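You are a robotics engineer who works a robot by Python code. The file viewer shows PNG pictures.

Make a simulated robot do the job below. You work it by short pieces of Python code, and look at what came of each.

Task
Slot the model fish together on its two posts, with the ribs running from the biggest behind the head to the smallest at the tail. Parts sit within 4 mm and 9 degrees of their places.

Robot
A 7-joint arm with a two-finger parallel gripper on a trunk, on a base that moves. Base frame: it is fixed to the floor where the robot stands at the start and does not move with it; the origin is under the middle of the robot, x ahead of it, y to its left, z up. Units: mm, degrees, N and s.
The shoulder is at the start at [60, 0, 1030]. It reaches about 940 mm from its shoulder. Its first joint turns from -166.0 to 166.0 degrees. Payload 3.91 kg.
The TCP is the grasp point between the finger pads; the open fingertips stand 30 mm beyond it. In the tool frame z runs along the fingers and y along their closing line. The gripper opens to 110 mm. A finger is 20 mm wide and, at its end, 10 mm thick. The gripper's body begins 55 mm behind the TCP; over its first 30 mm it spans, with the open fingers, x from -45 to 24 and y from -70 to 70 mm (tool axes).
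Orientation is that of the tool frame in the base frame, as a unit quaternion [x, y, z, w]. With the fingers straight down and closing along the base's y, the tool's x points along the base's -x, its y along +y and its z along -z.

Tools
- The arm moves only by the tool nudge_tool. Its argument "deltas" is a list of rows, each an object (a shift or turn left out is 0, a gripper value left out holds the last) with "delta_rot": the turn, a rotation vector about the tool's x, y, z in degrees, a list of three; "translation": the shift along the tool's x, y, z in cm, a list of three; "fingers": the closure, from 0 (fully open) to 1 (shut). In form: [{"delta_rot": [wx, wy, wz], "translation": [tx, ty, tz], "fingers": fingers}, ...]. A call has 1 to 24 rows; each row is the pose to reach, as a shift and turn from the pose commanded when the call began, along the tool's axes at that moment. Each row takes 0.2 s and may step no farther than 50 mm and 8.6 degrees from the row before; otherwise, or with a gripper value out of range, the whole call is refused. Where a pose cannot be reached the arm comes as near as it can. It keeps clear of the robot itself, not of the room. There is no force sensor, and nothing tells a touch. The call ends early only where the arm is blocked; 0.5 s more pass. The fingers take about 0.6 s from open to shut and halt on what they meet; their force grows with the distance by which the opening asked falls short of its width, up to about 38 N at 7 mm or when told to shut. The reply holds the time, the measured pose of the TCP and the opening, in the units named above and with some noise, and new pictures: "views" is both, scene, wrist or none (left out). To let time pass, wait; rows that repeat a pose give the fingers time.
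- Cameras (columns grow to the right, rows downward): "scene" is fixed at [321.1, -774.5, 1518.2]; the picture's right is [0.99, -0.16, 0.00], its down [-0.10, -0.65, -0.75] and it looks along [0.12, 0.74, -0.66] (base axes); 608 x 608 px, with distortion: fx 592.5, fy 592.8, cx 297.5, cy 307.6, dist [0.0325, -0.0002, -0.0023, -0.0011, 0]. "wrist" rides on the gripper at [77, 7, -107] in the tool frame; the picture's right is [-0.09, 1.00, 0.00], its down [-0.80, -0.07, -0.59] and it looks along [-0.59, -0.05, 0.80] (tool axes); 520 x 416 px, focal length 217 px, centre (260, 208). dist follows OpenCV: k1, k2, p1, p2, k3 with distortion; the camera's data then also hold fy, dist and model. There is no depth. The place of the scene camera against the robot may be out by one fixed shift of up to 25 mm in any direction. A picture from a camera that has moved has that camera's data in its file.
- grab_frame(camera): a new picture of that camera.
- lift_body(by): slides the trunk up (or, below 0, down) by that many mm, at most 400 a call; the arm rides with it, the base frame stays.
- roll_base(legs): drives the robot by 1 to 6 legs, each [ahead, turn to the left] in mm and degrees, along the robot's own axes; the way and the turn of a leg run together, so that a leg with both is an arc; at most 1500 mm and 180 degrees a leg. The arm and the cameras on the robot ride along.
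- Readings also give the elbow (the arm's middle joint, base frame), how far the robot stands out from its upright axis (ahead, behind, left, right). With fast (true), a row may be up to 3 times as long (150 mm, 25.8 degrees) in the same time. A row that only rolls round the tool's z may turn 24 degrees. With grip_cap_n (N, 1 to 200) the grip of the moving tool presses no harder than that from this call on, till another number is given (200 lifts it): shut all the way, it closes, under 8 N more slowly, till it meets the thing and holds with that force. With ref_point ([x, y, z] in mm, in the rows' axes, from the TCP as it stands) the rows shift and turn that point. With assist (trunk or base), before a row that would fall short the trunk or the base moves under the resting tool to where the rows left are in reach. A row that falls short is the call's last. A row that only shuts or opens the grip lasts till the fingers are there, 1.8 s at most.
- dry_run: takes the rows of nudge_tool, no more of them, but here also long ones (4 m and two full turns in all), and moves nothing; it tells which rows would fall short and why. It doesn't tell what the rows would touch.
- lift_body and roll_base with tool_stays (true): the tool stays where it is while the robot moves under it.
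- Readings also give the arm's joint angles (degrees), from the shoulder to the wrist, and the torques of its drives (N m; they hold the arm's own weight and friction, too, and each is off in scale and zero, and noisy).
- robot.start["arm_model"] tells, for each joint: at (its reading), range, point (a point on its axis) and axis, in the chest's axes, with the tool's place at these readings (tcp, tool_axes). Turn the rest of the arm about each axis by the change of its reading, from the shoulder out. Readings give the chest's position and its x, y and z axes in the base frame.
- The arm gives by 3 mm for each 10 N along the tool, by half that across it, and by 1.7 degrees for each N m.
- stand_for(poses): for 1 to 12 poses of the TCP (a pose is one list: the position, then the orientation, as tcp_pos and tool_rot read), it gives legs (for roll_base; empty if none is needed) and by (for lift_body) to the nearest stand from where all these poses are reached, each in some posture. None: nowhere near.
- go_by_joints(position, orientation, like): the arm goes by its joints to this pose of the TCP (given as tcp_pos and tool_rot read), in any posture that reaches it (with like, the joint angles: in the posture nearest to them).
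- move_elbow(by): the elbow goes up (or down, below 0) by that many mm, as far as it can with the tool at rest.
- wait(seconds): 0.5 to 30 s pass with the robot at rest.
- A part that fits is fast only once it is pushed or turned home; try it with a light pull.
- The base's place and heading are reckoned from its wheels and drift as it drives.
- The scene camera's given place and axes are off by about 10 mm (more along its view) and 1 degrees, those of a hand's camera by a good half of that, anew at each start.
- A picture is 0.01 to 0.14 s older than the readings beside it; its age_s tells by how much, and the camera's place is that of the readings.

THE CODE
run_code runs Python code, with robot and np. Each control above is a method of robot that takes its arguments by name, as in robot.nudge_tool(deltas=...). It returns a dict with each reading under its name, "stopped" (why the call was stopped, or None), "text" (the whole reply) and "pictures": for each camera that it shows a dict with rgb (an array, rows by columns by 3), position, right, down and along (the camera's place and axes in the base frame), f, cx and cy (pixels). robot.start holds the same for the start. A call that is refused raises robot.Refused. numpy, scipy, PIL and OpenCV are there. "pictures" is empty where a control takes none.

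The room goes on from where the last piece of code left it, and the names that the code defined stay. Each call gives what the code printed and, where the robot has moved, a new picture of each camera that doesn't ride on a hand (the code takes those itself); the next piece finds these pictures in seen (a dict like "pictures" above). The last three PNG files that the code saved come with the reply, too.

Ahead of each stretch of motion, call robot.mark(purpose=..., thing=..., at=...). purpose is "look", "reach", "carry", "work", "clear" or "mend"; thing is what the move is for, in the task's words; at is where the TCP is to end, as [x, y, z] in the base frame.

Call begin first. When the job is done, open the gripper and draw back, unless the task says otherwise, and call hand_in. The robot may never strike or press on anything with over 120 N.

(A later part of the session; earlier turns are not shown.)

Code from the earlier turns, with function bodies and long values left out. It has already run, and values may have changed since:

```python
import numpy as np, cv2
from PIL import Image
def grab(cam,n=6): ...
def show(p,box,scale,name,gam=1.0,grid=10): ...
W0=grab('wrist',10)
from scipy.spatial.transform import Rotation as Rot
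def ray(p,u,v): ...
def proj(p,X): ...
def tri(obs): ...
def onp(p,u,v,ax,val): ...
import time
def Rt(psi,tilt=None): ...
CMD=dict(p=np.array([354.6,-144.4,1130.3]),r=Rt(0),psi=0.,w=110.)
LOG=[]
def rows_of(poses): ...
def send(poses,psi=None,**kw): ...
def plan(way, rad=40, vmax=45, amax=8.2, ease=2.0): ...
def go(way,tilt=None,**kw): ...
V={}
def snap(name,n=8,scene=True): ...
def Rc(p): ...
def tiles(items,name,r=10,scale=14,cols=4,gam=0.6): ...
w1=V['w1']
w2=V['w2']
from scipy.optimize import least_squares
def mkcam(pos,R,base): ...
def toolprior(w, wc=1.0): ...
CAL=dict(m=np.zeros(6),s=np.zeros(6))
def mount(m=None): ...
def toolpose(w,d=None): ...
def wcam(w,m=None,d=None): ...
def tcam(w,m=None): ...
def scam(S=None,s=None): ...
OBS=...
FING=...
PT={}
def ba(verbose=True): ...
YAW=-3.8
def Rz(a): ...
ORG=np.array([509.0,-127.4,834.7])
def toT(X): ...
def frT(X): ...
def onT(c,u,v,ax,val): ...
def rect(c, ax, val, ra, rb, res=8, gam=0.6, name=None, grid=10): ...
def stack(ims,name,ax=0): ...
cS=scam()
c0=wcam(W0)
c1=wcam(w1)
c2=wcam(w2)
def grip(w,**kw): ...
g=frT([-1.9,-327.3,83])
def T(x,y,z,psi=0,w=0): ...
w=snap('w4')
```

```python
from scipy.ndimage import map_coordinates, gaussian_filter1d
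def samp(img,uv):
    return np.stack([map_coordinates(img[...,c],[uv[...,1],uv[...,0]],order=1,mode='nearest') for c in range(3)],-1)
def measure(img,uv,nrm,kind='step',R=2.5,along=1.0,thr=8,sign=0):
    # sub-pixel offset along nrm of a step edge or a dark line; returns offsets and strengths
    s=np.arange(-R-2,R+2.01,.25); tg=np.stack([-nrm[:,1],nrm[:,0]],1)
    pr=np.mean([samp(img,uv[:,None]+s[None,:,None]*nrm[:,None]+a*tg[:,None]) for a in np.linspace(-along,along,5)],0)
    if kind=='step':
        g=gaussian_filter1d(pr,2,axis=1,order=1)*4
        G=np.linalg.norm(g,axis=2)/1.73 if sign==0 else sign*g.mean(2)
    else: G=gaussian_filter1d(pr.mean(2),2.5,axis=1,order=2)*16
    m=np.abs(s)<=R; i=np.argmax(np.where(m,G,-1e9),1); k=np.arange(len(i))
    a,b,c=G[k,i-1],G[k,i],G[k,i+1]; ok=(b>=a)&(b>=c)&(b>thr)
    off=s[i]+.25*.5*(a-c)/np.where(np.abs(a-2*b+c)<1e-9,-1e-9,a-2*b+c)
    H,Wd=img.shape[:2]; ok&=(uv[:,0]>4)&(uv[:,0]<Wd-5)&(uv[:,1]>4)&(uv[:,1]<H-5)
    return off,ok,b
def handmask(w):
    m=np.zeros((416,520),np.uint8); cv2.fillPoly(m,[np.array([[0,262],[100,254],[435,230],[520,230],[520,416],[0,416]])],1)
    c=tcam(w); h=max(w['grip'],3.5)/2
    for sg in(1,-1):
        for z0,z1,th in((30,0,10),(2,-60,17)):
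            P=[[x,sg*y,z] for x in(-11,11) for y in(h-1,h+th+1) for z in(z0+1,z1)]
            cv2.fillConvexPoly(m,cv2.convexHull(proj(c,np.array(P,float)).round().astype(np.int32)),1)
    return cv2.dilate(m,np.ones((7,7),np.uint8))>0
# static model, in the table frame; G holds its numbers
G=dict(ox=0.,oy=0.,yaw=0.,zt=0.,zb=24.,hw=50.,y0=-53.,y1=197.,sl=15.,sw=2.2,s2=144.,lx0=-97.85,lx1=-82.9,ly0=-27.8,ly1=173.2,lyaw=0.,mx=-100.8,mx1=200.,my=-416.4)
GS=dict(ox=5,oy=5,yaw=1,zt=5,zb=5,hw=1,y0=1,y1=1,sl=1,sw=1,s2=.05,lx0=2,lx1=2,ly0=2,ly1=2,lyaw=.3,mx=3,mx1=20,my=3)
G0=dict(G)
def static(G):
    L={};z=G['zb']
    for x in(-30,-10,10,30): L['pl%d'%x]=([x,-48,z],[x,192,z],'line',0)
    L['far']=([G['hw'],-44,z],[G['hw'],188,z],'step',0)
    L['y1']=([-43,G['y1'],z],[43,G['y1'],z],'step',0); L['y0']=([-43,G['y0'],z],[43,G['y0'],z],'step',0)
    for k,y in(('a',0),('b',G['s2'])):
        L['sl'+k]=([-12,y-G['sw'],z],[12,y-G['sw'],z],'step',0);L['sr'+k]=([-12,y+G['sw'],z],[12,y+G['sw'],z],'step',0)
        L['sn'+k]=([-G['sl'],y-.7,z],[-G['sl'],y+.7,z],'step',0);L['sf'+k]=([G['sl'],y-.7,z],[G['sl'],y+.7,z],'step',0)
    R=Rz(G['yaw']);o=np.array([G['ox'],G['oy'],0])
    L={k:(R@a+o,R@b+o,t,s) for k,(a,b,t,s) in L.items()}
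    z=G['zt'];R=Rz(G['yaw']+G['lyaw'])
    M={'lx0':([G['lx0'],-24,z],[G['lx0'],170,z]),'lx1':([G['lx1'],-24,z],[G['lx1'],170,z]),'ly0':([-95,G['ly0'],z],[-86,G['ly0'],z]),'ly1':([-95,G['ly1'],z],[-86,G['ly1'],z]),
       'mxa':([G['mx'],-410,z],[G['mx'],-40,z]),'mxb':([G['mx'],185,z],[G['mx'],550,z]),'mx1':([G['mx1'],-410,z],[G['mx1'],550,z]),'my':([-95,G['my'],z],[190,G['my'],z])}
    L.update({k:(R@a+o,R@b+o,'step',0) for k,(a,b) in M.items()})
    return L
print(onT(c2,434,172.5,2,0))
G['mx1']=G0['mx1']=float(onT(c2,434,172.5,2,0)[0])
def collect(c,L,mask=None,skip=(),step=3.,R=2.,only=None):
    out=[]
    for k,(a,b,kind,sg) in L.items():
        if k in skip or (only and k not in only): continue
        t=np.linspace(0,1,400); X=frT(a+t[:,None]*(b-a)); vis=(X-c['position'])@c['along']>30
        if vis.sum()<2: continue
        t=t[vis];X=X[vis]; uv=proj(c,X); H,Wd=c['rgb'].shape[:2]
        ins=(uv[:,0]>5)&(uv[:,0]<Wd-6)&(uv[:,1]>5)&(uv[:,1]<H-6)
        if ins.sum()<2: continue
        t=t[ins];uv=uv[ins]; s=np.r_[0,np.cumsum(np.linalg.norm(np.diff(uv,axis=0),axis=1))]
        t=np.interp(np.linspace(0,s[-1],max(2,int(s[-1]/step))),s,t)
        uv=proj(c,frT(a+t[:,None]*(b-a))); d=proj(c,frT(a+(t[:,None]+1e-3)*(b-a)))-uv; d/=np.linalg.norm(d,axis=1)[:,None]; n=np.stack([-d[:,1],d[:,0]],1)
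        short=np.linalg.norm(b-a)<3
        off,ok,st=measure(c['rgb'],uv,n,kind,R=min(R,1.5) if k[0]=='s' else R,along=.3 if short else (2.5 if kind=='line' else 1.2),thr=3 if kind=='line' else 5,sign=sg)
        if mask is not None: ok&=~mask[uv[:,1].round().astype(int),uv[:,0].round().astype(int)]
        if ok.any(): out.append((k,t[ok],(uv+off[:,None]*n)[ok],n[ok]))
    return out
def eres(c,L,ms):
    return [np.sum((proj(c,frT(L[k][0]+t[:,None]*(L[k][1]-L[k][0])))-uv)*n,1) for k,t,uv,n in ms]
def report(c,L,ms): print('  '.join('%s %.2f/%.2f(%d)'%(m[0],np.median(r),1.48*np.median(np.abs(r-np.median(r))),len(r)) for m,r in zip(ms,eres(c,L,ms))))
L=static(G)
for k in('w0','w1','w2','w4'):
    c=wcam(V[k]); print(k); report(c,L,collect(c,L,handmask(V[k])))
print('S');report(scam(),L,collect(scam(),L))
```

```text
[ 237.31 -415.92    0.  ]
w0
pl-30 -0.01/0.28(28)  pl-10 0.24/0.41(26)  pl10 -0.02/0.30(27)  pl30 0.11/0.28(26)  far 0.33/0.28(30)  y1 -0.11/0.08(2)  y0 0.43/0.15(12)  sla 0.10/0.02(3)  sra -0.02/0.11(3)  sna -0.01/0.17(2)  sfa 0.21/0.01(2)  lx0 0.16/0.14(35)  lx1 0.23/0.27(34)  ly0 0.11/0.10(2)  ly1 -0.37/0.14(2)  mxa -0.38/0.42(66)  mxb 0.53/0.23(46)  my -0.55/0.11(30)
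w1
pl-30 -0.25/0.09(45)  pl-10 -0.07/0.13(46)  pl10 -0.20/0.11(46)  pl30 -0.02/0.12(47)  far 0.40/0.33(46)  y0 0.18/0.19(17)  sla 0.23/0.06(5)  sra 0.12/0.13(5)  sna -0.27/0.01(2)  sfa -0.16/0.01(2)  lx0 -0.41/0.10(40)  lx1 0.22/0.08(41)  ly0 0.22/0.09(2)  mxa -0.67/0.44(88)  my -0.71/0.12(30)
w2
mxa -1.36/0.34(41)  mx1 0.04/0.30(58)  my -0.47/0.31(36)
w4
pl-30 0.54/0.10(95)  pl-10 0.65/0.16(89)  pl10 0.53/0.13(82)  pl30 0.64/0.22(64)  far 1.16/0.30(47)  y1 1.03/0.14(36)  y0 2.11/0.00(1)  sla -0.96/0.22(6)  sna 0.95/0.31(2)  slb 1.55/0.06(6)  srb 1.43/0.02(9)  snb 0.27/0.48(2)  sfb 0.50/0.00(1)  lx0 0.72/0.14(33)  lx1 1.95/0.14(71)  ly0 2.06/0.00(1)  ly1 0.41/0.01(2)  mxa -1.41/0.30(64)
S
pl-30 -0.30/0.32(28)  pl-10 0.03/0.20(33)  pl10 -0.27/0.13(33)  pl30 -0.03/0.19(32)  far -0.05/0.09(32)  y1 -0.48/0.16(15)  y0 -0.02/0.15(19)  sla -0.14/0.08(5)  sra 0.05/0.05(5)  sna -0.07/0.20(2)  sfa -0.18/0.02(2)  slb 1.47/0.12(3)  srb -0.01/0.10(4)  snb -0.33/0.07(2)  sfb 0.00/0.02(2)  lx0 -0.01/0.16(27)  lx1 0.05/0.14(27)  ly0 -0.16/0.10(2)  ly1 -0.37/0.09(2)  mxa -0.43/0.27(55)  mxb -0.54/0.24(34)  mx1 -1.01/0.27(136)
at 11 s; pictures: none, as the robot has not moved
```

```python
G['mx1']=G0['mx1']=237.3
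EV={'w0':(),'w1':(),'w2':(),'w3':(),'w4':('sla','sra','sfa'),'S':('slb',)}
def ba2(iters=2,verbose=True,R=2.5):
    global G
    for it in range(iters):
        views=[v for v in EV if v!='S']; names=list(OBS); gk=list(G)
        L=static(G); MS={}
        for v,sk in EV.items():
            c=scam() if v=='S' else wcam(V[v]); MS[v]=collect(c,L,None if v=='S' else handmask(V[v]),skip=sk,R=R if it==0 else 1.5)
        X0=[tri([((scam() if v=='S' else wcam(V[v])),*uv) for v,uv in OBS[n].items()])[0] for n in names]
        nv=len(views); x0=np.r_[CAL['m'],CAL['s'],np.ravel([V[v].get('d',np.zeros(6)) for v in views]),[G[k] for k in gk],np.ravel(X0)]
        def f(x,det=False):
            m=x[:6];s=x[6:12];D=x[12:12+6*nv].reshape(-1,6);g=dict(zip(gk,x[12+6*nv:]));X=x[12+6*nv+len(gk):].reshape(-1,3)
            C={v:wcam(V[v],m,D[i]) for i,v in enumerate(views)};C['S']=scam(s=s); L=static(g)
            r=[m[:3]/5,m[3:]/.7,s[:3]/18,s[3:]/1.,(D[:,:3]/.4).ravel(),(D[:,3:]/.13).ravel(),np.array([(g[k]-G0[k])/GS[k] for k in gk])]
            for i,n in enumerate(names):
                e={v:proj(C[v],X[i])[0]-uv for v,uv in OBS[n].items()}; r+=[a/.35 for a in e.values()]
                if det: PT[n]=X[i]; verbose and print(n,toT(X[i]),{k:a.round(1).tolist() for k,a in e.items()})
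            for v in MS:
                for mm,e in zip(MS[v],eres(C[v],L,MS[v])):
                    sd=.35 if mm[0][0]=='m' else .2
                    e=e/np.sqrt(1+np.abs(e)/.5) ; r.append(e/sd/np.sqrt(max(1,len(e)/4)))
                if det and verbose: print(v,end=' '); report(C[v],L,MS[v])
            e=proj(tcam(W0,m),np.array([a for a,b in FING],float))-np.array([b for a,b in FING]); r.append(e.ravel()/.6)
            if det: print('fing',e.ravel().round(1)); [print(v,D[i]) for i,v in enumerate(views)]
            return np.concatenate(r)
        o=least_squares(f,x0,max_nfev=8)
        CAL['m']=o.x[:6];CAL['s']=o.x[6:12]; G=dict(zip(gk,o.x[12+6*nv:]))
        for i,v in enumerate(views): V[v]['d']=o.x[12+6*i:18+6*i]
    f(o.x,True); sd=np.sqrt(np.diag(np.linalg.inv(o.jac.T@o.jac)))
    print('m',o.x[:6],sd[:6],'\ns',o.x[6:12],sd[6:12],'cost',o.cost); print({k:round(float(v),2) for k,v in G.items()})
OBS['tail']['w3']=(257.5,142.6)
t=time.time(); ba2(); print(time.time()-t)
```

```text
mat [-100.2  -416.08   -0.06] {'w0': [0.1, 0.3], 'w1': [-0.2, -0.2], 'w2': [0.0, -0.1]}
labA [-98.41 -27.33  -0.23] {'S': [-0.1, 0.1], 'w0': [-0.1, -0.1], 'w1': [0.1, 0.1]}
labB [-83.65 -27.18   0.04] {'S': [-0.0, -0.1], 'w0': [0.0, -0.3], 'w1': [-0.0, 0.2]}
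labC [-99.   173.83   0.27] {'S': [-0.0, 0.0], 'w0': [0.0, 0.0]}
labD [-84.02 173.34   0.62] {'S': [0.1, -0.1], 'w0': [-0.1, -0.1]}
slotA [-15.71   0.46  24.33] {'S': [-0.0, 0.2], 'w0': [-0.1, -0.1], 'w1': [0.2, 0.1]}
slotB [14.27  1.18 23.76] {'S': [-0.0, -0.1], 'w0': [0.1, 0.0], 'w1': [-0.1, -0.0]}
p1a [  -1.7  -337.74   93.51] {'S': [-0.3, 0.2], 'w0': [-0.0, 0.0], 'w1': [0.2, 0.3], 'w2': [0.0, -0.0]}
p1b [  -1.46 -315.73   93.32] {'S': [0.2, 0.1], 'w0': [-0.5, -0.1], 'w2': [0.0, -0.3]}
tail [  -1.58 -288.18   84.9 ] {'S': [-0.1, -0.1], 'w0': [-0.2, -0.1], 'w2': [0.3, 0.1], 'w3': [-0.1, -0.1]}
tail2 [  -1.23 -233.08   62.01] {'S': [-0.2, 0.0], 'w1': [0.0, 0.1], 'w2': [0.1, -0.0]}
w0 pl-30 -0.05/0.27(27)  pl-10 0.24/0.43(26)  pl10 -0.14/0.28(27)  pl30 0.02/0.32(27)  far 0.01/0.29(29)  y1 0.06/0.08(2)  y0 0.11/0.16(12)  sla -0.16/0.03(3)  sra -0.23/0.11(3)  sna -0.03/0.15(2)  sfa 0.10/0.02(2)  lx0 0.06/0.14(35)  lx1 -0.21/0.25(34)  ly0 -0.05/0.09(2)  ly1 0.13/0.10(2)  mxa 0.10/0.43(66)  mxb 0.88/0.25(46)  my -0.13/0.13(31)
w1 pl-30 -0.02/0.11(45)  pl-10 0.10/0.12(46)  pl10 -0.08/0.11(46)  pl30 0.03/0.16(46)  far 0.16/0.36(46)  y0 -0.16/0.09(17)  sla 0.10/0.01(5)  sra 0.01/0.09(5)  sna -0.11/0.00(2)  sfa -0.07/0.01(2)  lx0 -0.07/0.09(40)  lx1 0.00/0.05(38)  ly0 0.05/0.08(2)  mxa 0.08/0.35(88)  my -0.17/0.12(29)
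w2 mxa -0.14/0.18(36)  mx1 0.16/0.36(58)  my 0.07/0.35(36)
w3 mxa -0.00/0.18(41)  mx1 0.02/0.03(13)  my 0.17/0.18(52)
w4 pl-30 -0.06/0.11(95)  pl-10 0.00/0.14(89)  pl10 -0.10/0.14(82)  pl30 -0.00/0.24(64)  far 0.05/0.21(48)  y1 0.01/0.25(36)  y0 0.04/0.04(29)  sna 0.05/0.06(2)  slb 0.07/0.06(9)  srb -0.04/0.03(9)  snb -0.02/0.04(2)  sfb -0.17/0.02(2)  lx0 0.01/0.18(30)  lx1 0.16/0.19(82)  ly0 0.03/0.09(4)  ly1 -0.09/0.01(2)  mxa -0.29/0.28(65)
S pl-30 -0.12/0.31(28)  pl-10 0.24/0.19(33)  pl10 -0.05/0.16(33)  pl30 0.19/0.22(33)  far -0.18/0.12(32)  y1 -0.20/0.16(15)  y0 -0.04/0.14(19)  sla -0.11/0.10(5)  sra 0.10/0.08(5)  sna 0.09/0.17(2)  sfa 0.00/0.00(2)  srb 0.14/0.11(4)  snb -0.08/0.03(2)  sfb 0.24/0.02(2)  lx0 0.05/0.12(27)  lx1 -0.24/0.11(26)  ly0 -0.09/0.11(2)  ly1 0.14/0.06(2)  mxa 0.20/0.22(55)  mxb 0.10/0.19(32)  mx1 -0.32/0.59(137)
fing [ 0.1 -0.4  0.5  0.7  0.2 -0.1  0.3  0.8 -1.1  0.2  0.7 -0.2 -1.3 -0.1  1.  -0.4]
w0 [-0.21  0.22 -0.02  0.05  0.01 -0.03]
w1 [-0.07 -0.06 -0.13 -0.03  0.06  0.11]
w2 [ 0.4   0.27  0.07  0.08 -0.05 -0.03]
w3 [-0.24  0.06  0.14 -0.08 -0.02 -0.01]
w4 [ 0.12 -0.51 -0.03 -0.1  -0.01 -0.04]
m [-2.04 -3.39  3.52 -0.75  0.31  0.19] [0.35 0.31 0.46 0.09 0.1  0.1 ] 
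s [  3.55  19.02 -15.63  -0.2    0.35  -0.07] [1.7  0.78 1.74 0.08 0.14 0.09] cost 102.06227110464202
{'ox': -0.28, 'oy': 1.31, 'yaw': 0.14, 'zt': -0.45, 'zb': 23.39, 'hw': 49.46, 'y0': -52.94, 'y1': 196.67, 'sl': 14.99, 'sw': 2.16, 's2': 144.01, 'lx0': -98.04, 'lx1': -83.73, 'ly0': -28.03, 'ly1': 172.1, 'lyaw': 0.01, 'mx': -100.03, 'mx1': 238.17, 'my': -418.31}
17.0317542552948
at 11 s; pictures: none, as the robot has not moved
```

```python
w=V['w4']; c=wcam(w); ct=tcam(w); cs=scam(w['S'])
show(w,(250,124,272,152),36,'a.png',0.5,grid=2)
show(w['S'],(338,318,372,348),30,'b.png',0.5,grid=2)
p,r=toolpose(w); print('tool in table',toT(p), (r*Rt(YAW).inv()).as_rotvec(degrees=True))
np.set_printoptions(linewidth=200)
for v in range(128,170,2): print(v,w['rgb'][v,253:268,1].round().astype(int), w['rgb'][v,253:268,0].round().astype(int))
```

```text
tool in table [ -0.24  -0.23 120.11] [-0.02  0.01 -0.1 ]
128 [91 90 89 89 91 72 90 87 88 91 79 88 87 90 91] [42 42 41 41 42 24 42 42 43 45 32 42 43 45 46]
130 [89 89 85 87 89 82 93 96 90 79 72 94 91 91 93] [40 40 37 40 41 35 52 60 56 45 34 52 47 46 48]
132 [ 91  91  88  88  85  96  20   1   3   2   5 100  95  93  93] [44 44 42 43 42 59  0  0  0  0  0 65 52 48 48]
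134 [85 84 82 83 78 86 45  0  3  2  2 80 90 92 92] [41 40 40 42 39 52 21  0  0  0  0 50 50 50 48]
136 [ 86  82  78  69  62  70  61   0   0   0   1  59  61  79 104] [46 42 38 30 26 41 43  0  0  0  0 32 23 35 57]
138 [ 96  95  91  94  59  27  32  34  39   4   0  56 100  93  95] [53 52 49 56 33 15 28 34 38  0  0 29 62 49 49]
140 [81 79 82 90 56 30 34 35 39 21  0 24 97 88 89] [39 38 42 56 35 22 32 35 39 19  0  2 62 48 47]
142 [74 64 62 61 41 35 34 33 38 21  0  3 92 85 86] [38 30 30 34 25 29 33 33 38 19  0  0 63 48 48]
144 [61 58 58 59 39 34 35 34 38 36  0  2 88 82 82] [29 28 29 34 24 29 34 35 38 35  0  0 61 48 46]
146 [59 57 58 57 47 35 34 34 36 41  0  1 72 84 86] [27 26 27 30 30 28 34 35 36 40  0  0 46 49 48]
148 [62 60 59 60 48 34 34 34 35 36  0  0 68 91 89] [28 27 27 32 29 27 33 34 36 36  0  0 41 53 47]
150 [64 60 59 60 51 35 36 35 34 40 16  0 52 93 89] [30 27 28 32 33 28 35 36 35 40 15  0 27 55 46]
152 [58 53 54 52 50 36 35 34 34 39 24  2 25 91 83] [27 23 26 27 33 29 34 34 35 40 24  0  6 57 42]
154 [56 54 54 55 52 35 34 35 35 40 28  4 26 99 91] [26 24 25 28 34 29 33 36 36 40 28  0  7 64 48]
156 [63 62 63 62 57 36 37 37 37 39 38 38 30 70 53] [29 29 30 32 36 28 36 38 37 38 32 24  4 33 12]
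158 [56 56 56 57 50 38 36 37 35 34 39 31 24 76 87] [22 23 24 27 30 30 36 38 36 34 33 15  0 38 46]
160 [59 57 57 58 52 32 34 33 35 37 38 34 32 67 94] [25 24 25 28 31 24 34 34 36 37 32 17  3 29 51]
162 [59 58 57 57 58 32 37 37 37 37 35 88 98 77 92] [26 26 25 26 36 24 37 38 38 36 26 64 62 34 48]
164 [55 54 53 52 52 34 37 36 36 36 28 69 81 69 81] [24 24 24 24 32 27 37 38 38 36 20 47 46 28 40]
166 [49 49 48 47 50 32 36 34 34 34 34 48 77 68 80] [21 21 20 21 30 25 36 36 35 34 28 29 46 32 42]
168 [50 48 50 50 52 26 35 35 36 35 34 42 70 70 64] [23 22 23 25 34 19 36 37 37 36 31 29 47 43 38]
at 11 s; pictures: a.png, b.png
```

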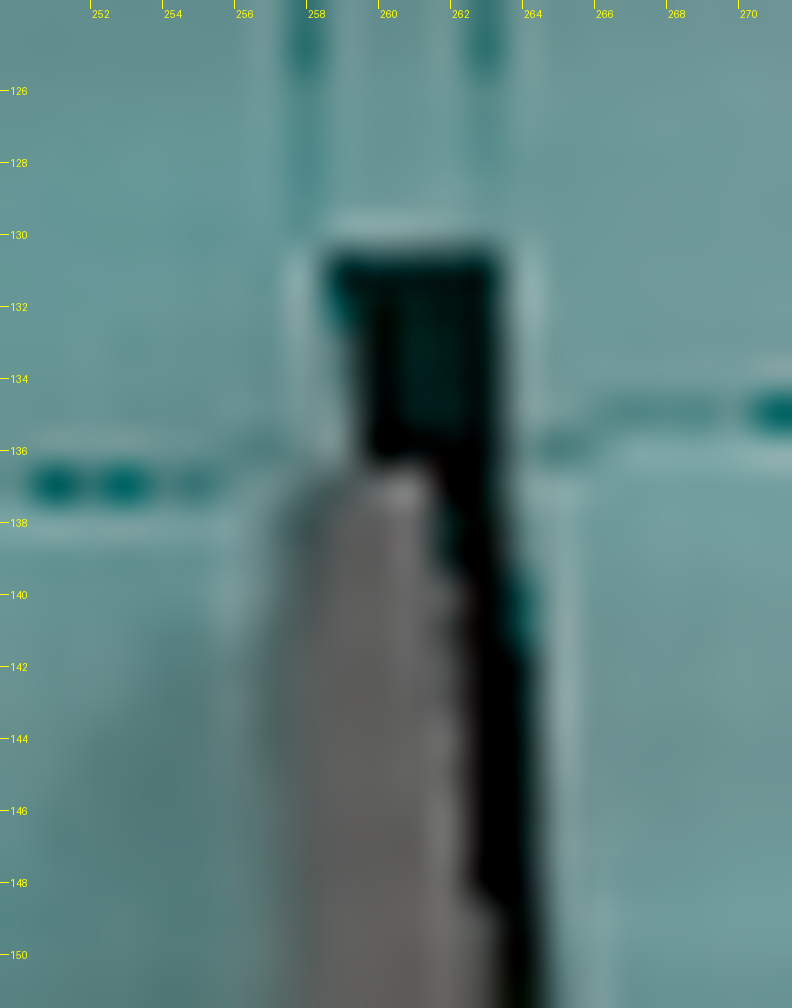

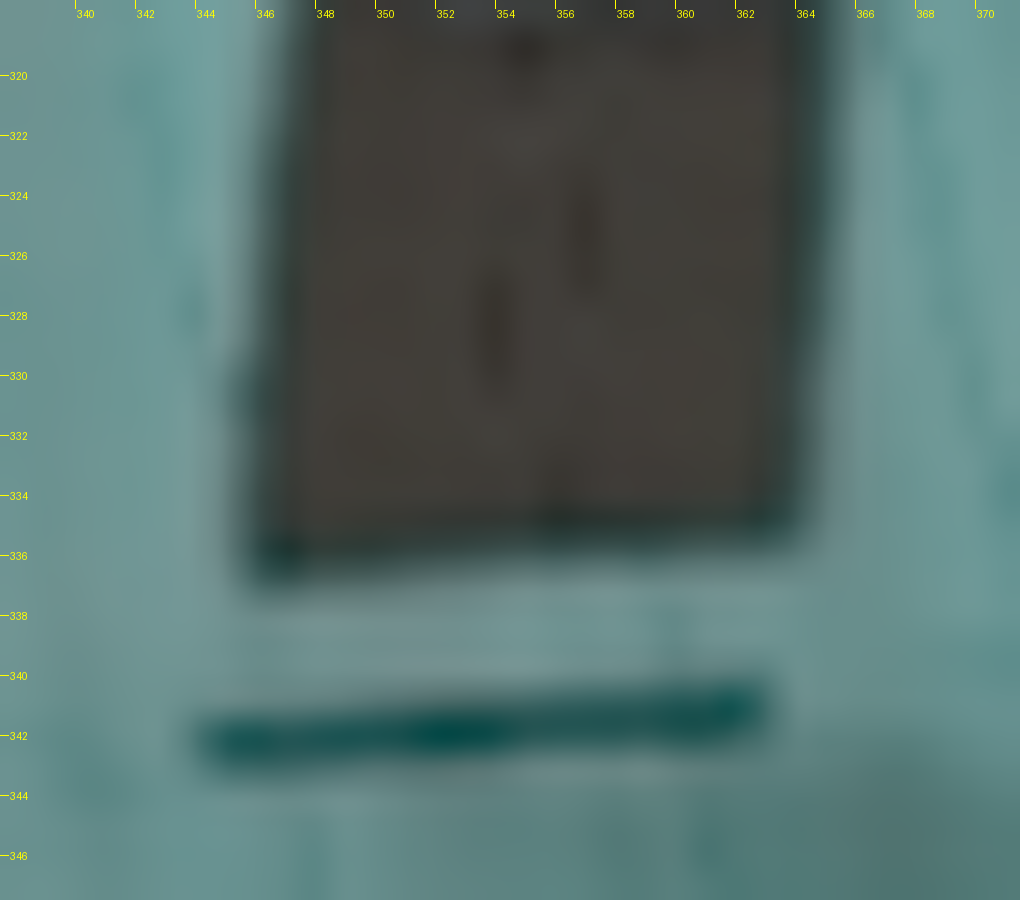

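```python
def rebase():
    global ORG,YAW
    dx,dy,dyaw,dz=G['ox'],G['oy'],G['yaw'],G['zt']
    ORG=frT([dx,dy,dz]); YAW+=dyaw; G.update(ox=0.,oy=0.,yaw=0.,zt=0.,zb=G['zb']-dz); G0.update(G); G0['s2']=144.
    print(ORG,YAW,G['zb'])
rebase()
p,r=toolpose(w); print('tool',toT(p),'cam',toT(c['position']))
for z in(36.5,37.5,38.5): print(z,onT(c,257.1,136.6,2,z),onT(c,261.6,136.4,2,z))
for y in(-4,-3.5,-3): print(y,onT(cs,345.1,337.2,1,y+4),onT(cs,345.6,337.2,1,y),onT(cs,364.2,335.8,1,y))
print('slot',onT(c,258.4,130.6,2,G['zb']),onT(c,263.5,130.4,2,G['zb']),onT(cs,344,342.2,2,G['zb']),onT(cs,363.2,341.1,2,G['zb']))
for v,a,b in((140,257.1,261.9),(150,257.25,262.9),(164,257.5,263.6),(180,257.8,264.5),(200,258.6,265.3)):
    print(v,onT(c,a,v,0,-14.8+max(0,v-150)*.065),onT(c,b,v,0,-14.8+max(0,v-150)*.065))
```

```text
[ 508.81 -126.08  834.25] -3.6572389129737926 23.84332334197659
tool [  0.03  -1.53 120.56] cam [-74.51   2.22 224.34]
36.5 [-13.94  -3.58  36.5 ] [-13.73   0.31  36.5 ]
37.5 [-14.27  -3.55  37.5 ] [-14.06   0.33  37.5 ]
38.5 [-14.59  -3.52  38.5 ] [-14.38   0.34  38.5 ]
-4 [-14.09   0.    35.01] [-14.13  -4.    38.9 ] [14.44 -4.   39.1 ]
-3.5 [-13.99   0.5   34.52] [-14.03  -3.5   38.4 ] [14.57 -3.5  38.61]
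-3 [-13.89   1.    34.02] [-13.93  -3.    37.91] [14.69 -3.   38.11]
slot [-15.17  -2.24  23.84] [-14.9    2.39  23.84] [-15.18   0.54  23.84] [14.66 -0.01 23.84]
140 [-14.8   -3.51  47.77] [-14.8    0.42  48.91]
150 [-14.8   -3.44  69.75] [-14.8    0.73  70.81]
164 [-13.89  -3.42  92.08] [-13.89   0.59  92.94]
180 [-12.85  -3.42 111.89] [-12.85   0.51 112.6 ]
200 [-11.55  -3.21 130.97] [-11.55   0.27 131.5 ]
at 11 s; pictures: none, as the robot has not moved
```

```python
def locate(w,skip=(),verbose=False,extra=None,mask=None,sp=.6,sr=.2):
    L=static(G)
    if extra: L.update(extra)
    hm=handmask(w)
    if mask is not None: hm=hm|mask
    d=w.get('d',np.zeros(6))
    for R in(3,1.5,1.2):
        ms=collect(wcam(w,d=d),L,hm,skip=skip,R=R)
        def f(d):
            r=[d[:3]/sp,d[3:]/sr]
            for mm,e in zip(ms,eres(wcam(w,d=d),L,ms)):
                sd=.5 if mm[0][0]=='m' else .2
                r.append(e/np.sqrt(1+(e/.5)**2)/sd/np.sqrt(max(1,len(e)/4)))
            return np.concatenate(r)
        d=least_squares(f,d,max_nfev=15).x
    w['d']=d; p,r=toolpose(w)
    if verbose: report(wcam(w),L,ms)
    e=toT(p)-toT(w['cmd_p'])
    print('tool',toT(p),'rot',(r*Rt(YAW+round((CMD['psi']-YAW)/90)*90).inv()).as_rotvec(degrees=True),'minus cmd',e,'d',d)
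    return toT(p),r
def cT(): return toT(CMD['p'])
def mv(pts,w=None,psi=None,tilt=None,**kw):
    psi=CMD['psi'] if psi is None else psi
    r=CMD['r'] if (tilt is None and psi==CMD['psi']) else Rt(psi,tilt)
    return send([(frT(q),r,w) for q in pts],psi=psi,**kw)
q=cT()+[-.2,1.6,0]; print(q)
mv([q+[0,0,-5],q+[0,0,-10],q+[0,0,-12]],psi=YAW)
w=snap('w5'); locate(w,('sla','sra','sfa'),True)
stack([show(w,(250,124,272,152),26,None,0.5,grid=2),show(w['S'],(338,322,372,350),26,None,0.5,grid=2)],'a.png',1)
```

```text
[  0.07   0.29 120.45]
t 11.5 cmd [ 508.9  -125.79  942.7 ] err [ 0.5  -0.91  0.7 ] drot [ 0.11 -0.   -0.13] grip 3.3 stopped None
pl-30 -0.10/0.09(100)  pl-10 -0.02/0.15(92)  pl10 -0.12/0.15(83)  pl30 0.00/0.25(66)  far 0.05/0.26(49)  y1 0.03/0.19(35)  y0 0.01/0.07(30)  sna 0.09/0.08(2)  slb -0.03/0.09(9)  srb 0.00/0.05(9)  snb 0.16/0.26(2)  sfb -0.08/0.03(2)  lx0 -0.01/0.11(26)  lx1 0.14/0.19(87)  ly0 -0.01/0.01(5)  mxa -0.43/0.28(63)
tool [ -0.15  -0.19 108.36] rot [-0.03  0.   -0.26] minus cmd [-0.22 -0.48 -0.09] d [-0.6  -0.25 -0.7  -0.08 -0.01 -0.11]
at 11 s; pictures: scene, a.png
```

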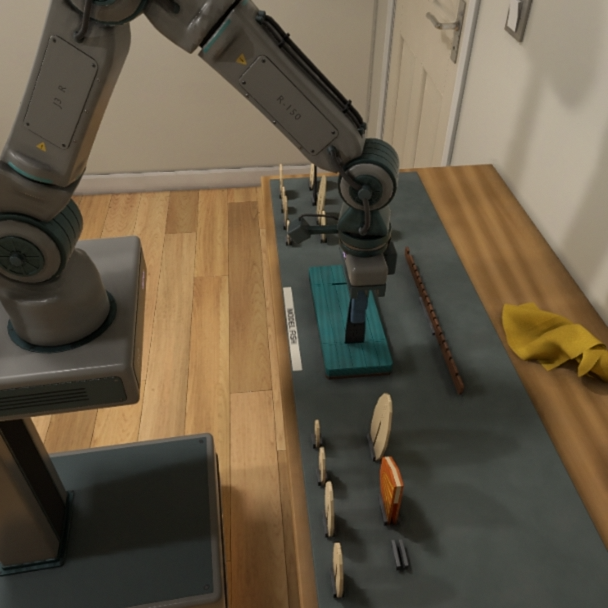

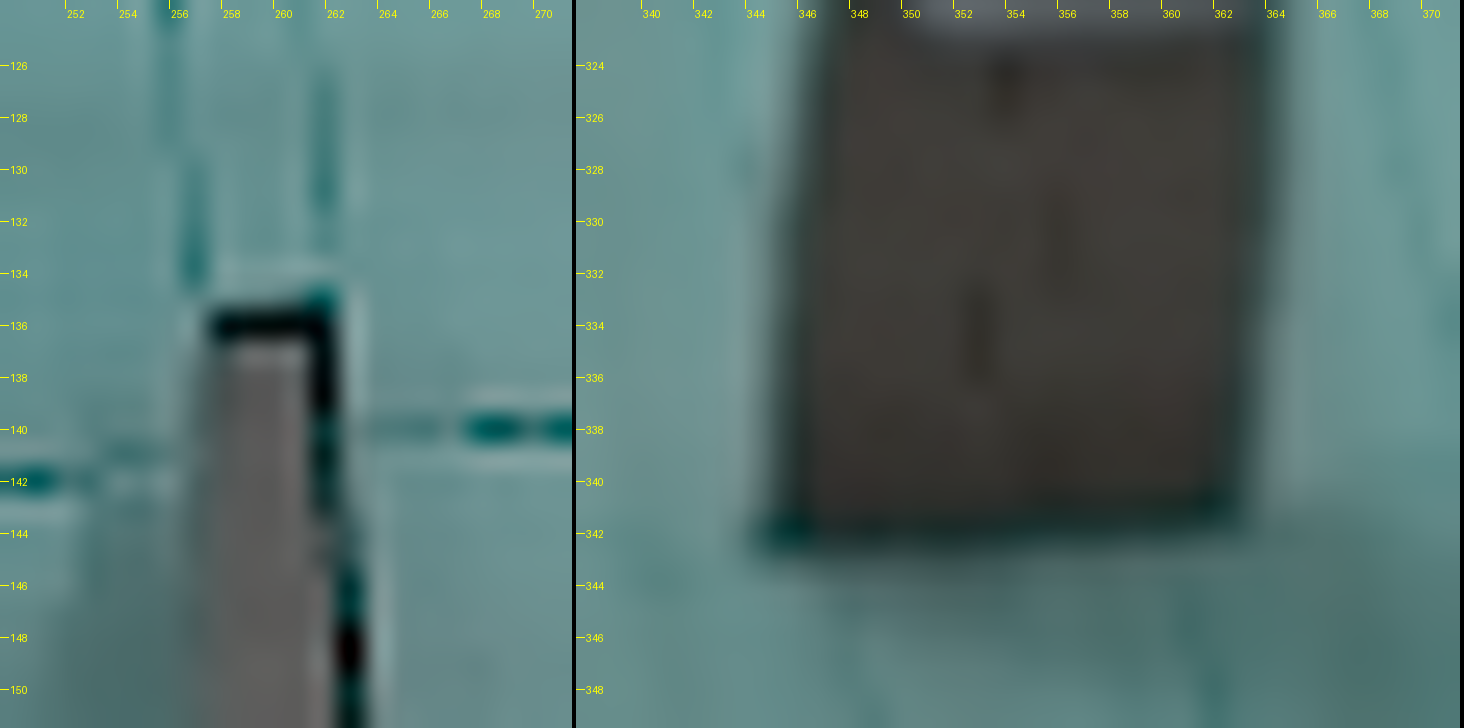

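```python
robot.mark(purpose='work',thing='near post',at=frT([0,0,85]).tolist())
q=cT()+[.1,.25,0]
mv([q+[0,0,-1.5],q+[0,0,-4.5],q+[0,0,-8]])
print(CMD['res']['joint torques'],LOG[-2][2]['joint torques'])
w=snap('w6',4); locate(w,('sla','sra','sfa','sna'),sp=2,sr=.5)
stack([show(w,(245,120,280,220),8,None,0.5,grid=5),show(w['S'],(330,300,380,350),16,None,0.5,grid=5)],'a.png',1)
```

```text
t 12.3 cmd [ 509.02 -125.55  934.7 ] err [1.68 0.35 0.3 ] drot [ 0.01  0.34 -0.24] grip 3.3 stopped None
[0.49, -18.3, -0.41, -6.71, 0.08, -0.21, -0.01] [0.36, -17.54, -0.38, -6.25, 0.04, -0.05, 0.01]
tool [ 0.3   0.14 99.52] rot [ 0.11 -0.01 -0.27] minus cmd [ 0.13 -0.4  -0.93] d [-0.47 -0.72 -0.82  0.1  -0.23 -0.08]
at 12 s; pictures: scene, a.png
```

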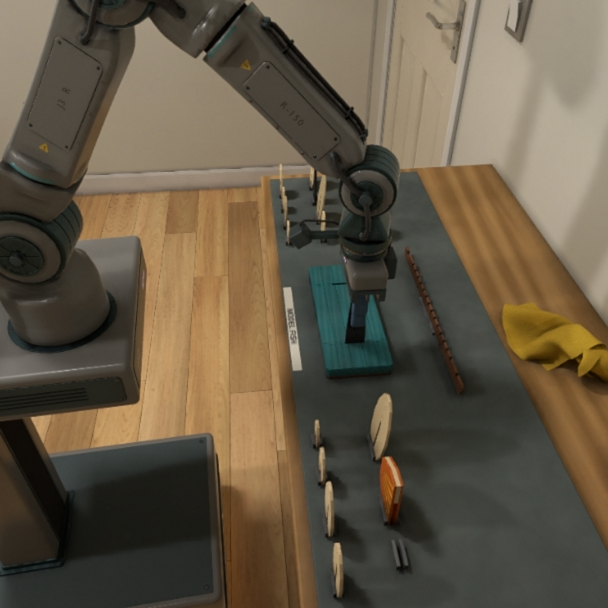

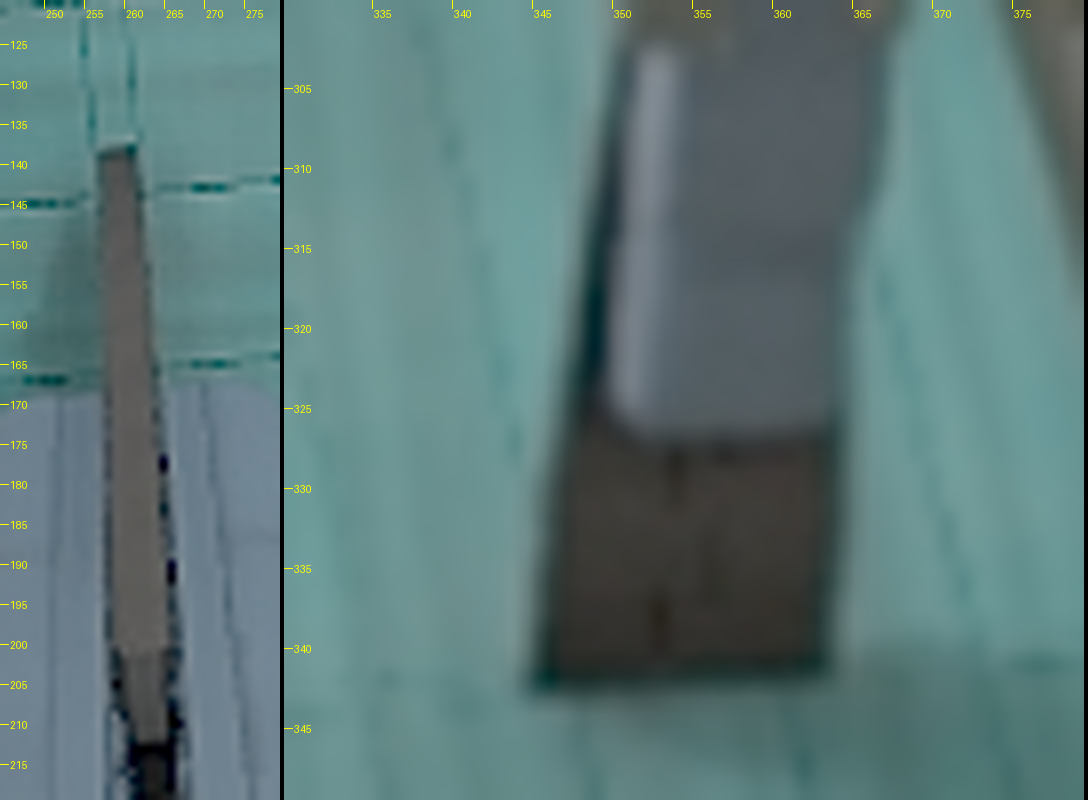

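```python
q=cT()
mv([q+[0,0,-5],q+[0,0,-11],q+[0,0,-15],q+[0,0,-17.5]])
print(CMD['res']['joint torques'])
w=snap('w7',4); locate(w,('sla','sra','sfa','sna'),sp=2,sr=.5)
stack([show(w,(245,120,280,230),8,None,0.5,grid=5),show(w['S'],(330,300,380,350),16,None,0.5,grid=5)],'a.png',1)
```

```text
t 13.3 cmd [ 509.02 -125.55  917.2 ] err [-0.52  0.05  8.7 ] drot [ 0.    0.   -0.24] grip 3.3 stopped None
[0.58, -7.86, -0.06, -1.82, 0.07, -0.55, -0.04]
tool [-0.36  0.01 90.48] rot [ 0.14 -0.44 -0.27] minus cmd [-0.53 -0.54  7.53] d [-0.35 -0.73  1.76  0.15 -0.42 -0.07]
at 13 s; pictures: scene, a.png
```

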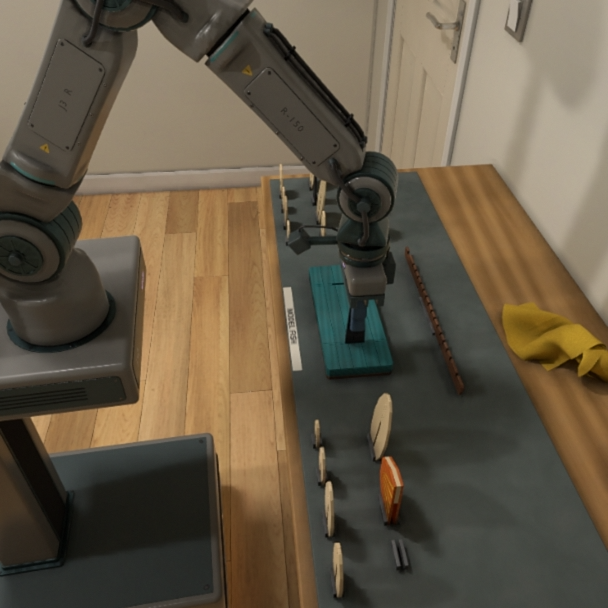

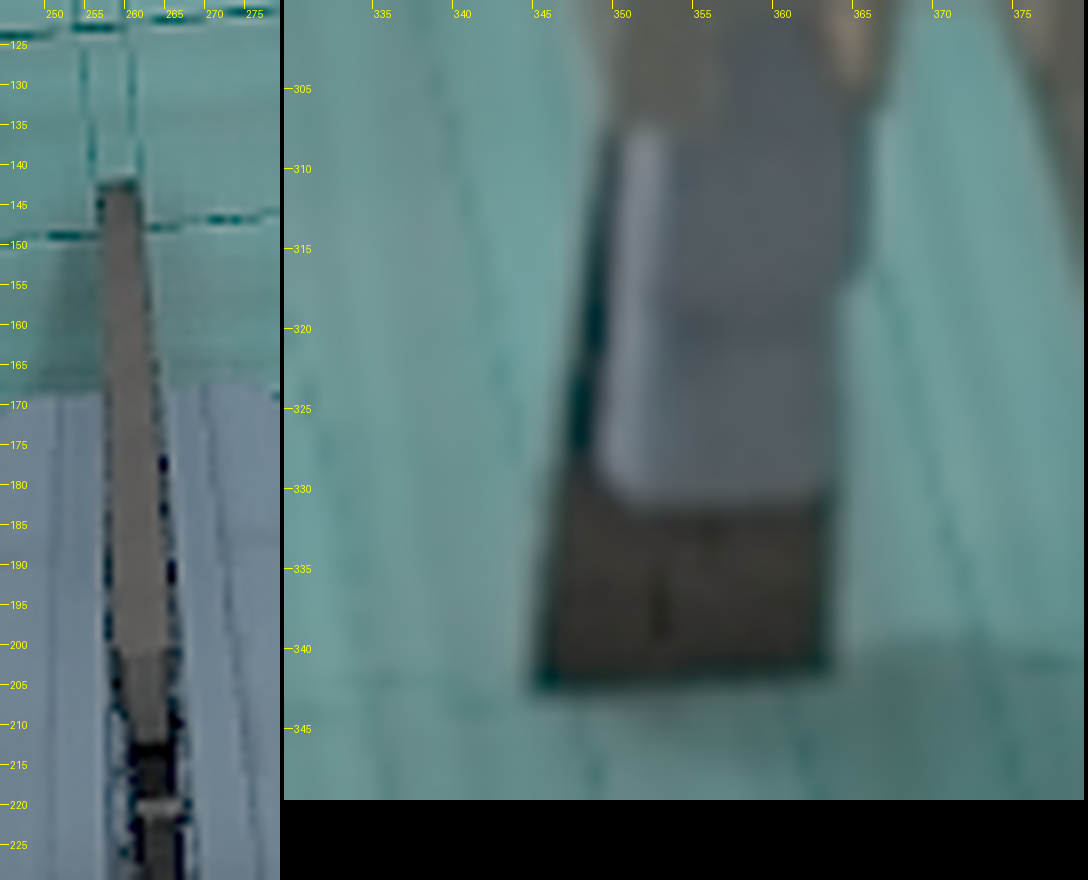

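```python
q=cT()
mv([q+[0,0,6],q+[0,0,10.3]])
print(CMD['res']['joint torques'])
w=snap('w8',4); locate(w,('sla','sra','sfa','sna'),sp=2,sr=.5)
stack([show(w,(245,120,280,230),8,None,0.5,grid=5),show(w['S'],(330,300,380,350),16,None,0.5,grid=5)],'a.png',1)
```

```text
t 14.1 cmd [ 509.02 -125.55  927.5 ] err [-0.02 -0.15 -0.6 ] drot [ 0.    0.11 -0.24] grip 3.3 stopped None
[-0.12, -18.08, -0.75, -6.59, 0.0, 0.08, 0.03]
tool [-0.34  0.02 92.33] rot [ 0.14 -0.28 -0.29] minus cmd [-0.51 -0.53 -0.92] d [-0.58 -0.75 -0.95  0.09 -0.35 -0.12]
at 14 s; pictures: scene, a.png
```

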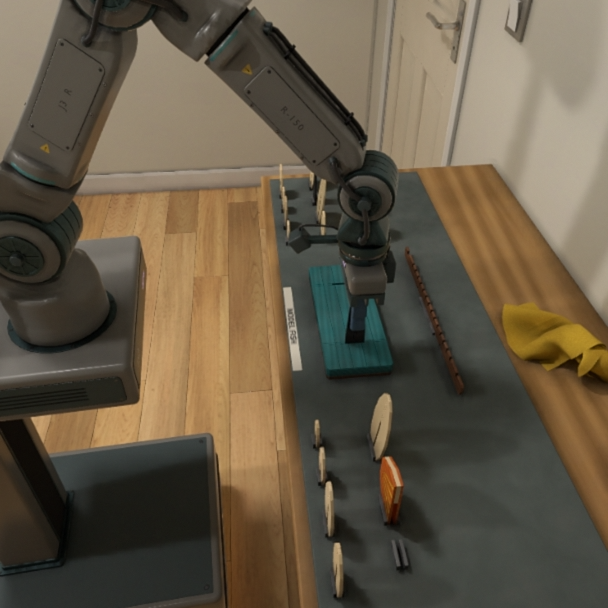

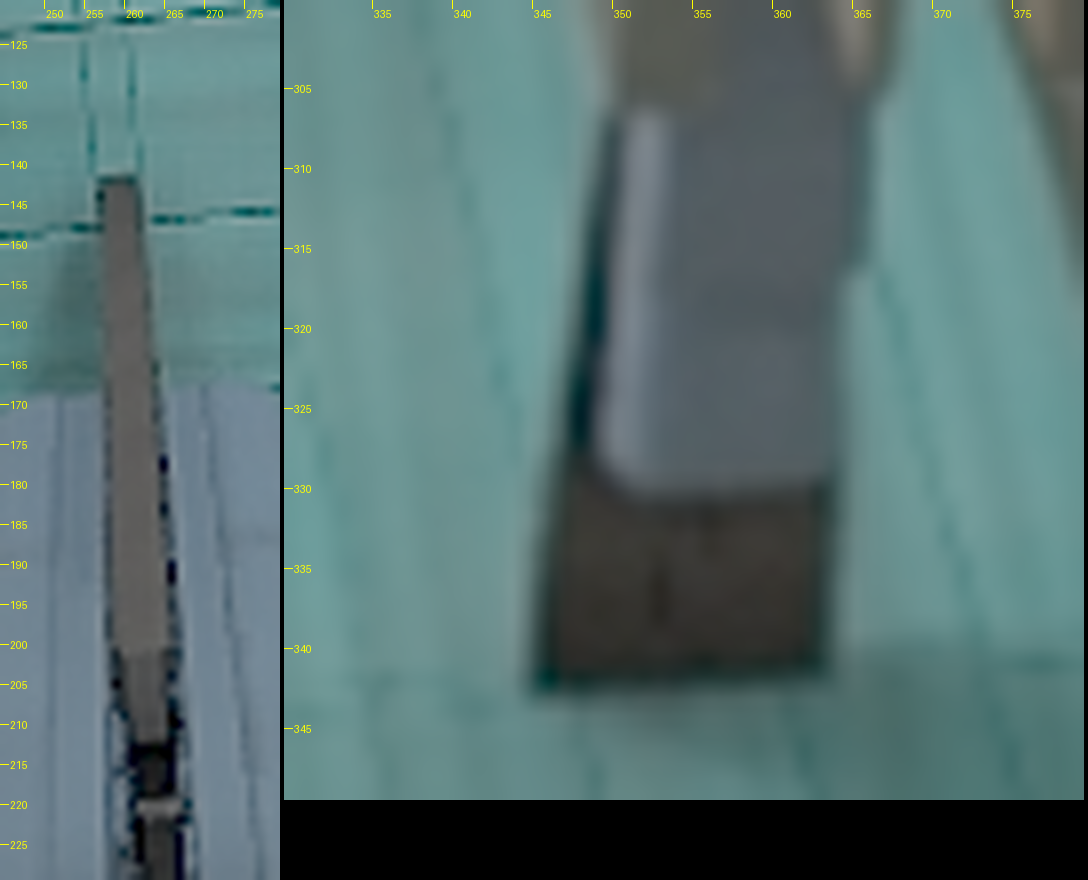

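```python
q=cT()
mv([q+[0,0,3]])
print(CMD['res']['joint torques'])
w=snap('w9',4); locate(w,('sla','sra','sfa','sna'),sp=2,sr=.5)
stack([show(w,(245,120,280,230),8,None,0.5,grid=5),show(w['S'],(330,300,380,350),16,None,0.5,grid=5)],'a.png',1)
```

```text
t 14.6 cmd [ 509.02 -125.55  930.5 ] err [ 0.28  0.75 -0.9 ] drot [ 0.    0.11 -0.24] grip 3.3 stopped None
[-0.19, -18.21, -0.72, -6.67, -0.04, 0.14, 0.05]
tool [-0.1   0.04 95.3 ] rot [ 0.12 -0.34 -0.29] minus cmd [-0.27 -0.51 -0.95] d [ 0.02 -1.22 -0.94  0.1  -0.4  -0.11]
at 15 s; pictures: scene, a.png
```

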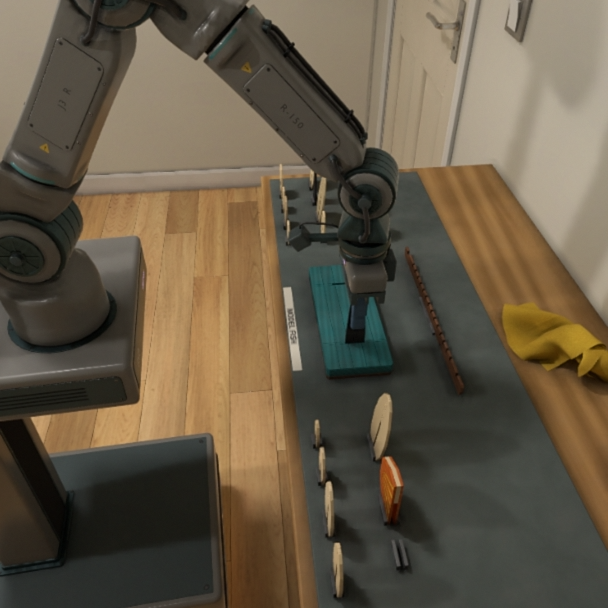

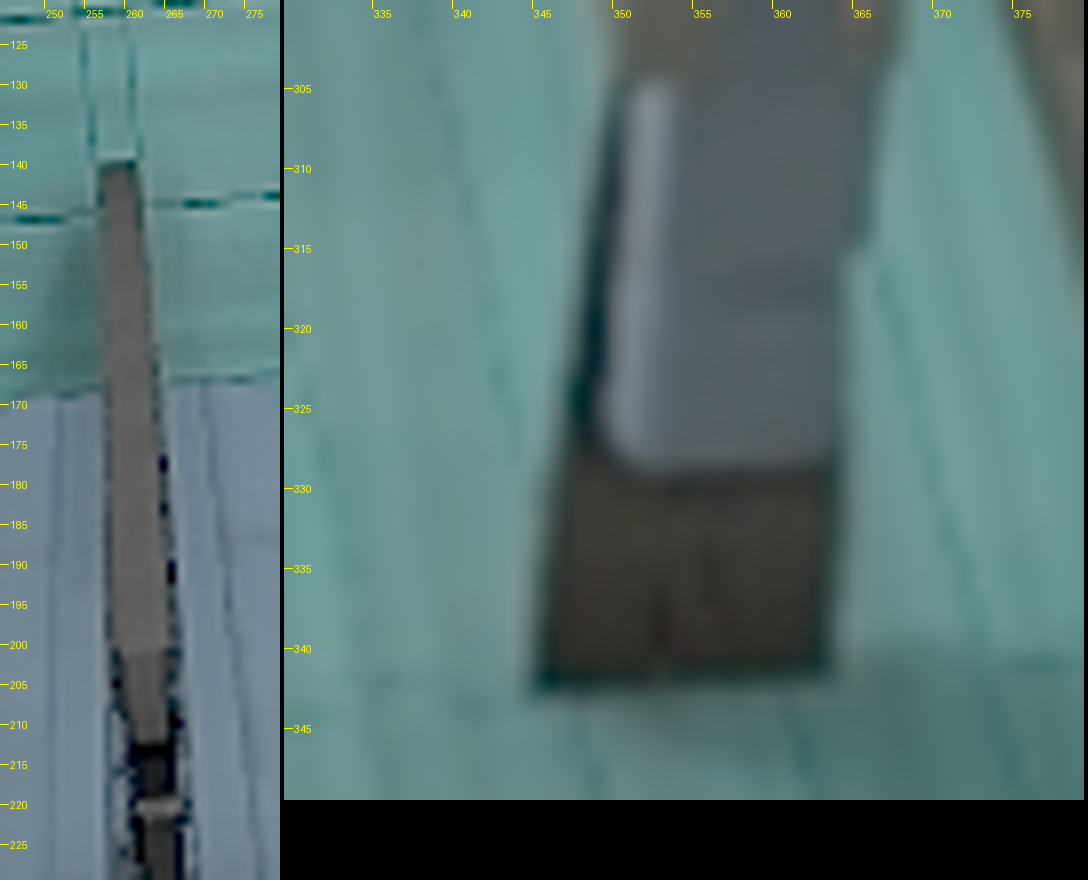

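```python
q=cT(); print(q)
mv([[q[0],q[1],z] for z in(90,83,77.5)])
print(CMD['res']['joint torques'])
w=snap('w10',4); locate(w,('sla','sra','sfa','sna'),sp=5,sr=.5)
stack([show(w,(245,120,280,230),8,None,0.5,grid=5),show(w['S'],(330,300,380,350),16,None,0.5,grid=5)],'a.png',1)
```

```text
[ 0.17  0.54 96.25]
t 15.4 cmd [ 509.02 -125.55  911.75] err [-0.42  0.35 13.65] drot [-0.   -0.11 -0.24] grip 3.3 stopped None
[0.73, -2.34, 0.16, 1.06, 0.1, -0.82, -0.04]
tool [-0.58  0.14 90.7 ] rot [-0.01 -0.28 -0.27] minus cmd [-0.75 -0.41 13.2 ] d [-0.16 -0.76  3.66 -0.02 -0.18 -0.1 ]
at 15 s; pictures: scene, a.png
```

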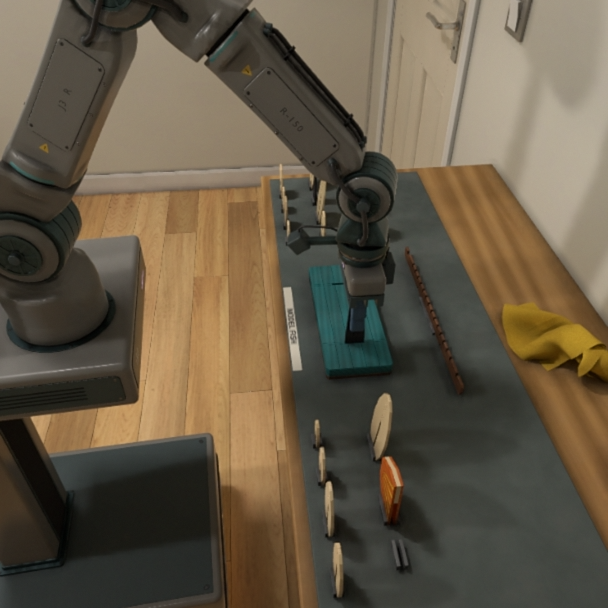

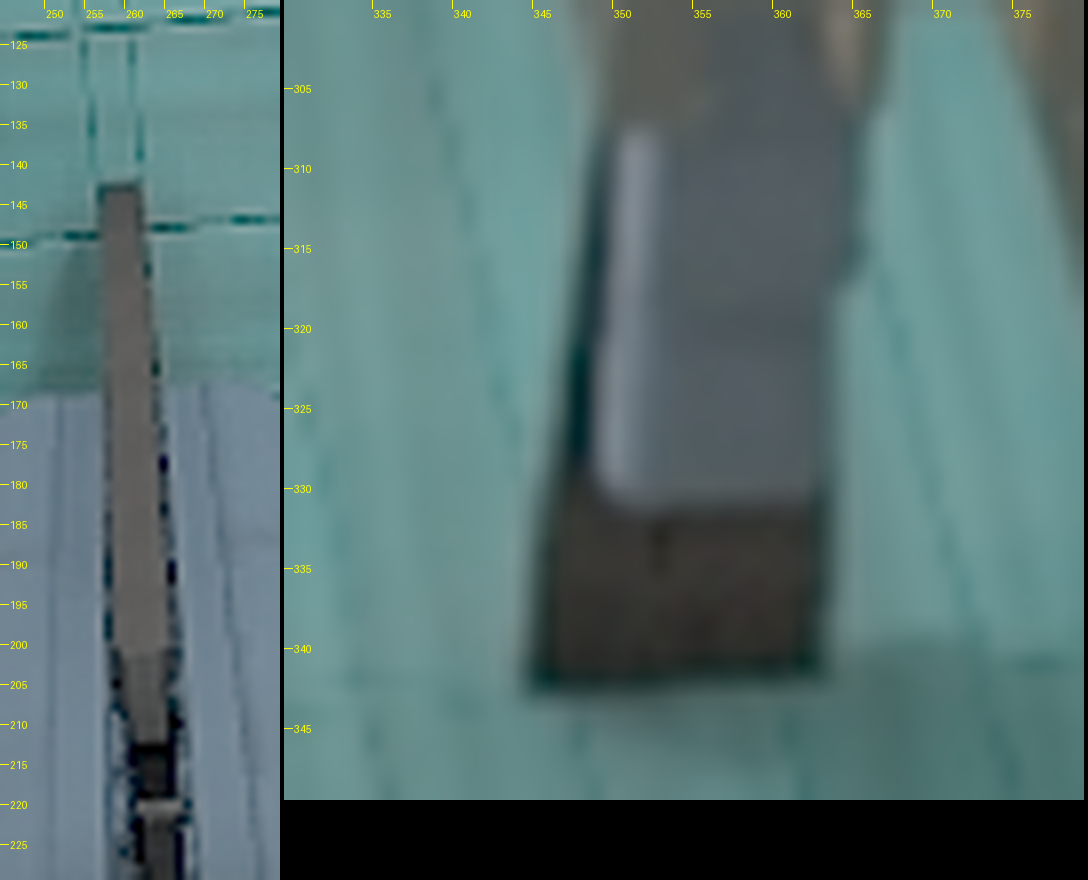

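```python
q=cT()
mv([[q[0],q[1],z] for z in(87,94.5)])
print(CMD['res']['joint torques'])
w=snap('w11',4); locate(w,('sla','sra','sfa','sna'),sp=2,sr=.5)
```

```text
t 16.2 cmd [ 509.02 -125.55  928.75] err [-0.42  0.55  1.35] drot [ 0.    0.11 -0.24] grip 3.3 stopped None
[-0.1, -18.02, -0.75, -6.46, -0.02, 0.02, 0.02]
tool [-0.22  0.27 94.76] rot [-0.04 -0.05 -0.29] minus cmd [-0.4  -0.27  0.26] d [-0.02 -0.41 -0.26 -0.09 -0.12 -0.08]
at 16 s; pictures: scene
```

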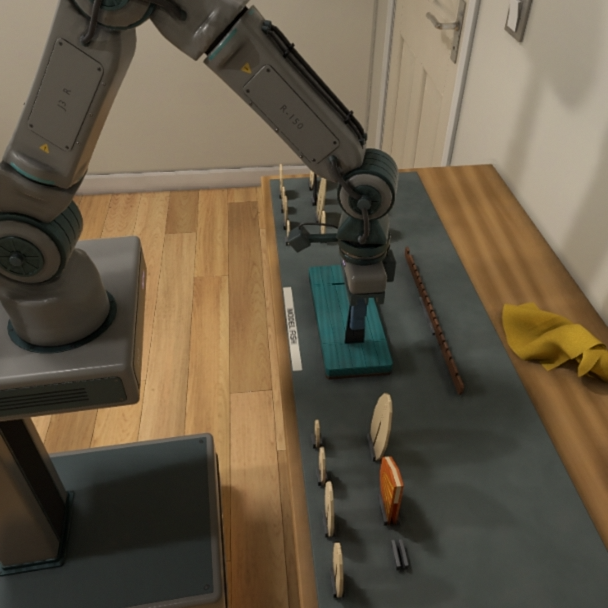

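```python
q=cT()
mv([[q[0],q[1],91.5],[q[0],q[1],89.5]])
robot.mark(purpose='clear',thing='near post',at=frT([0,0,150]).tolist())
grip(20)
robot.mark(purpose='reach',thing='far post',at=frT([-7,451,83]).tolist())
go([T(q[0],q[1],175,0,20),T(-35,340,205,15,20)],rad=35)
w=snap('w12'); locate(w,verbose=True)
show(w,(0,0,520,280),2.5,'a.png',0.8,grid=20)
show(w['S'],(320,270,390,360),10,'c.png',0.55,grid=5)
```

```text
t 16.9 cmd [ 509.02 -125.55  923.75] err [-0.72  0.45  1.65] drot [ 0.    0.11 -0.24] grip 3.3 stopped None
t 17.5 cmd [ 509.02 -125.55  923.75] err [-0.72  0.35  0.35] drot [0.   0.11 0.22] grip 19.4 stopped None
t 20.3 cmd [ 495.57  215.46 1039.25] err [ 1.63 -0.16  1.35] drot [ 0.01 -0.11  0.02] grip 19.4 stopped None
pl-30 -0.01/0.11(44)  pl-10 0.04/0.06(45)  pl10 -0.08/0.05(45)  pl30 0.03/0.10(46)  far -0.09/0.15(46)  y1 0.30/0.11(22)  slb -0.02/0.02(6)  srb -0.02/0.09(6)  snb 0.10/0.39(2)  sfb -0.08/0.26(2)  lx0 -0.05/0.09(37)  lx1 0.14/0.13(38)  ly1 -0.14/0.03(3)  mxb 0.07/0.19(101)  mx1 -0.48/0.24(53)
tool [-34.14 339.39 204.95] rot [ 0.21 -0.25 15.03] minus cmd [ 0.86 -0.61 -0.05] d [ 0.39 -0.92 -0.86  0.21 -0.15  0.04]
at 20 s; pictures: scene, a.png, c.png
```

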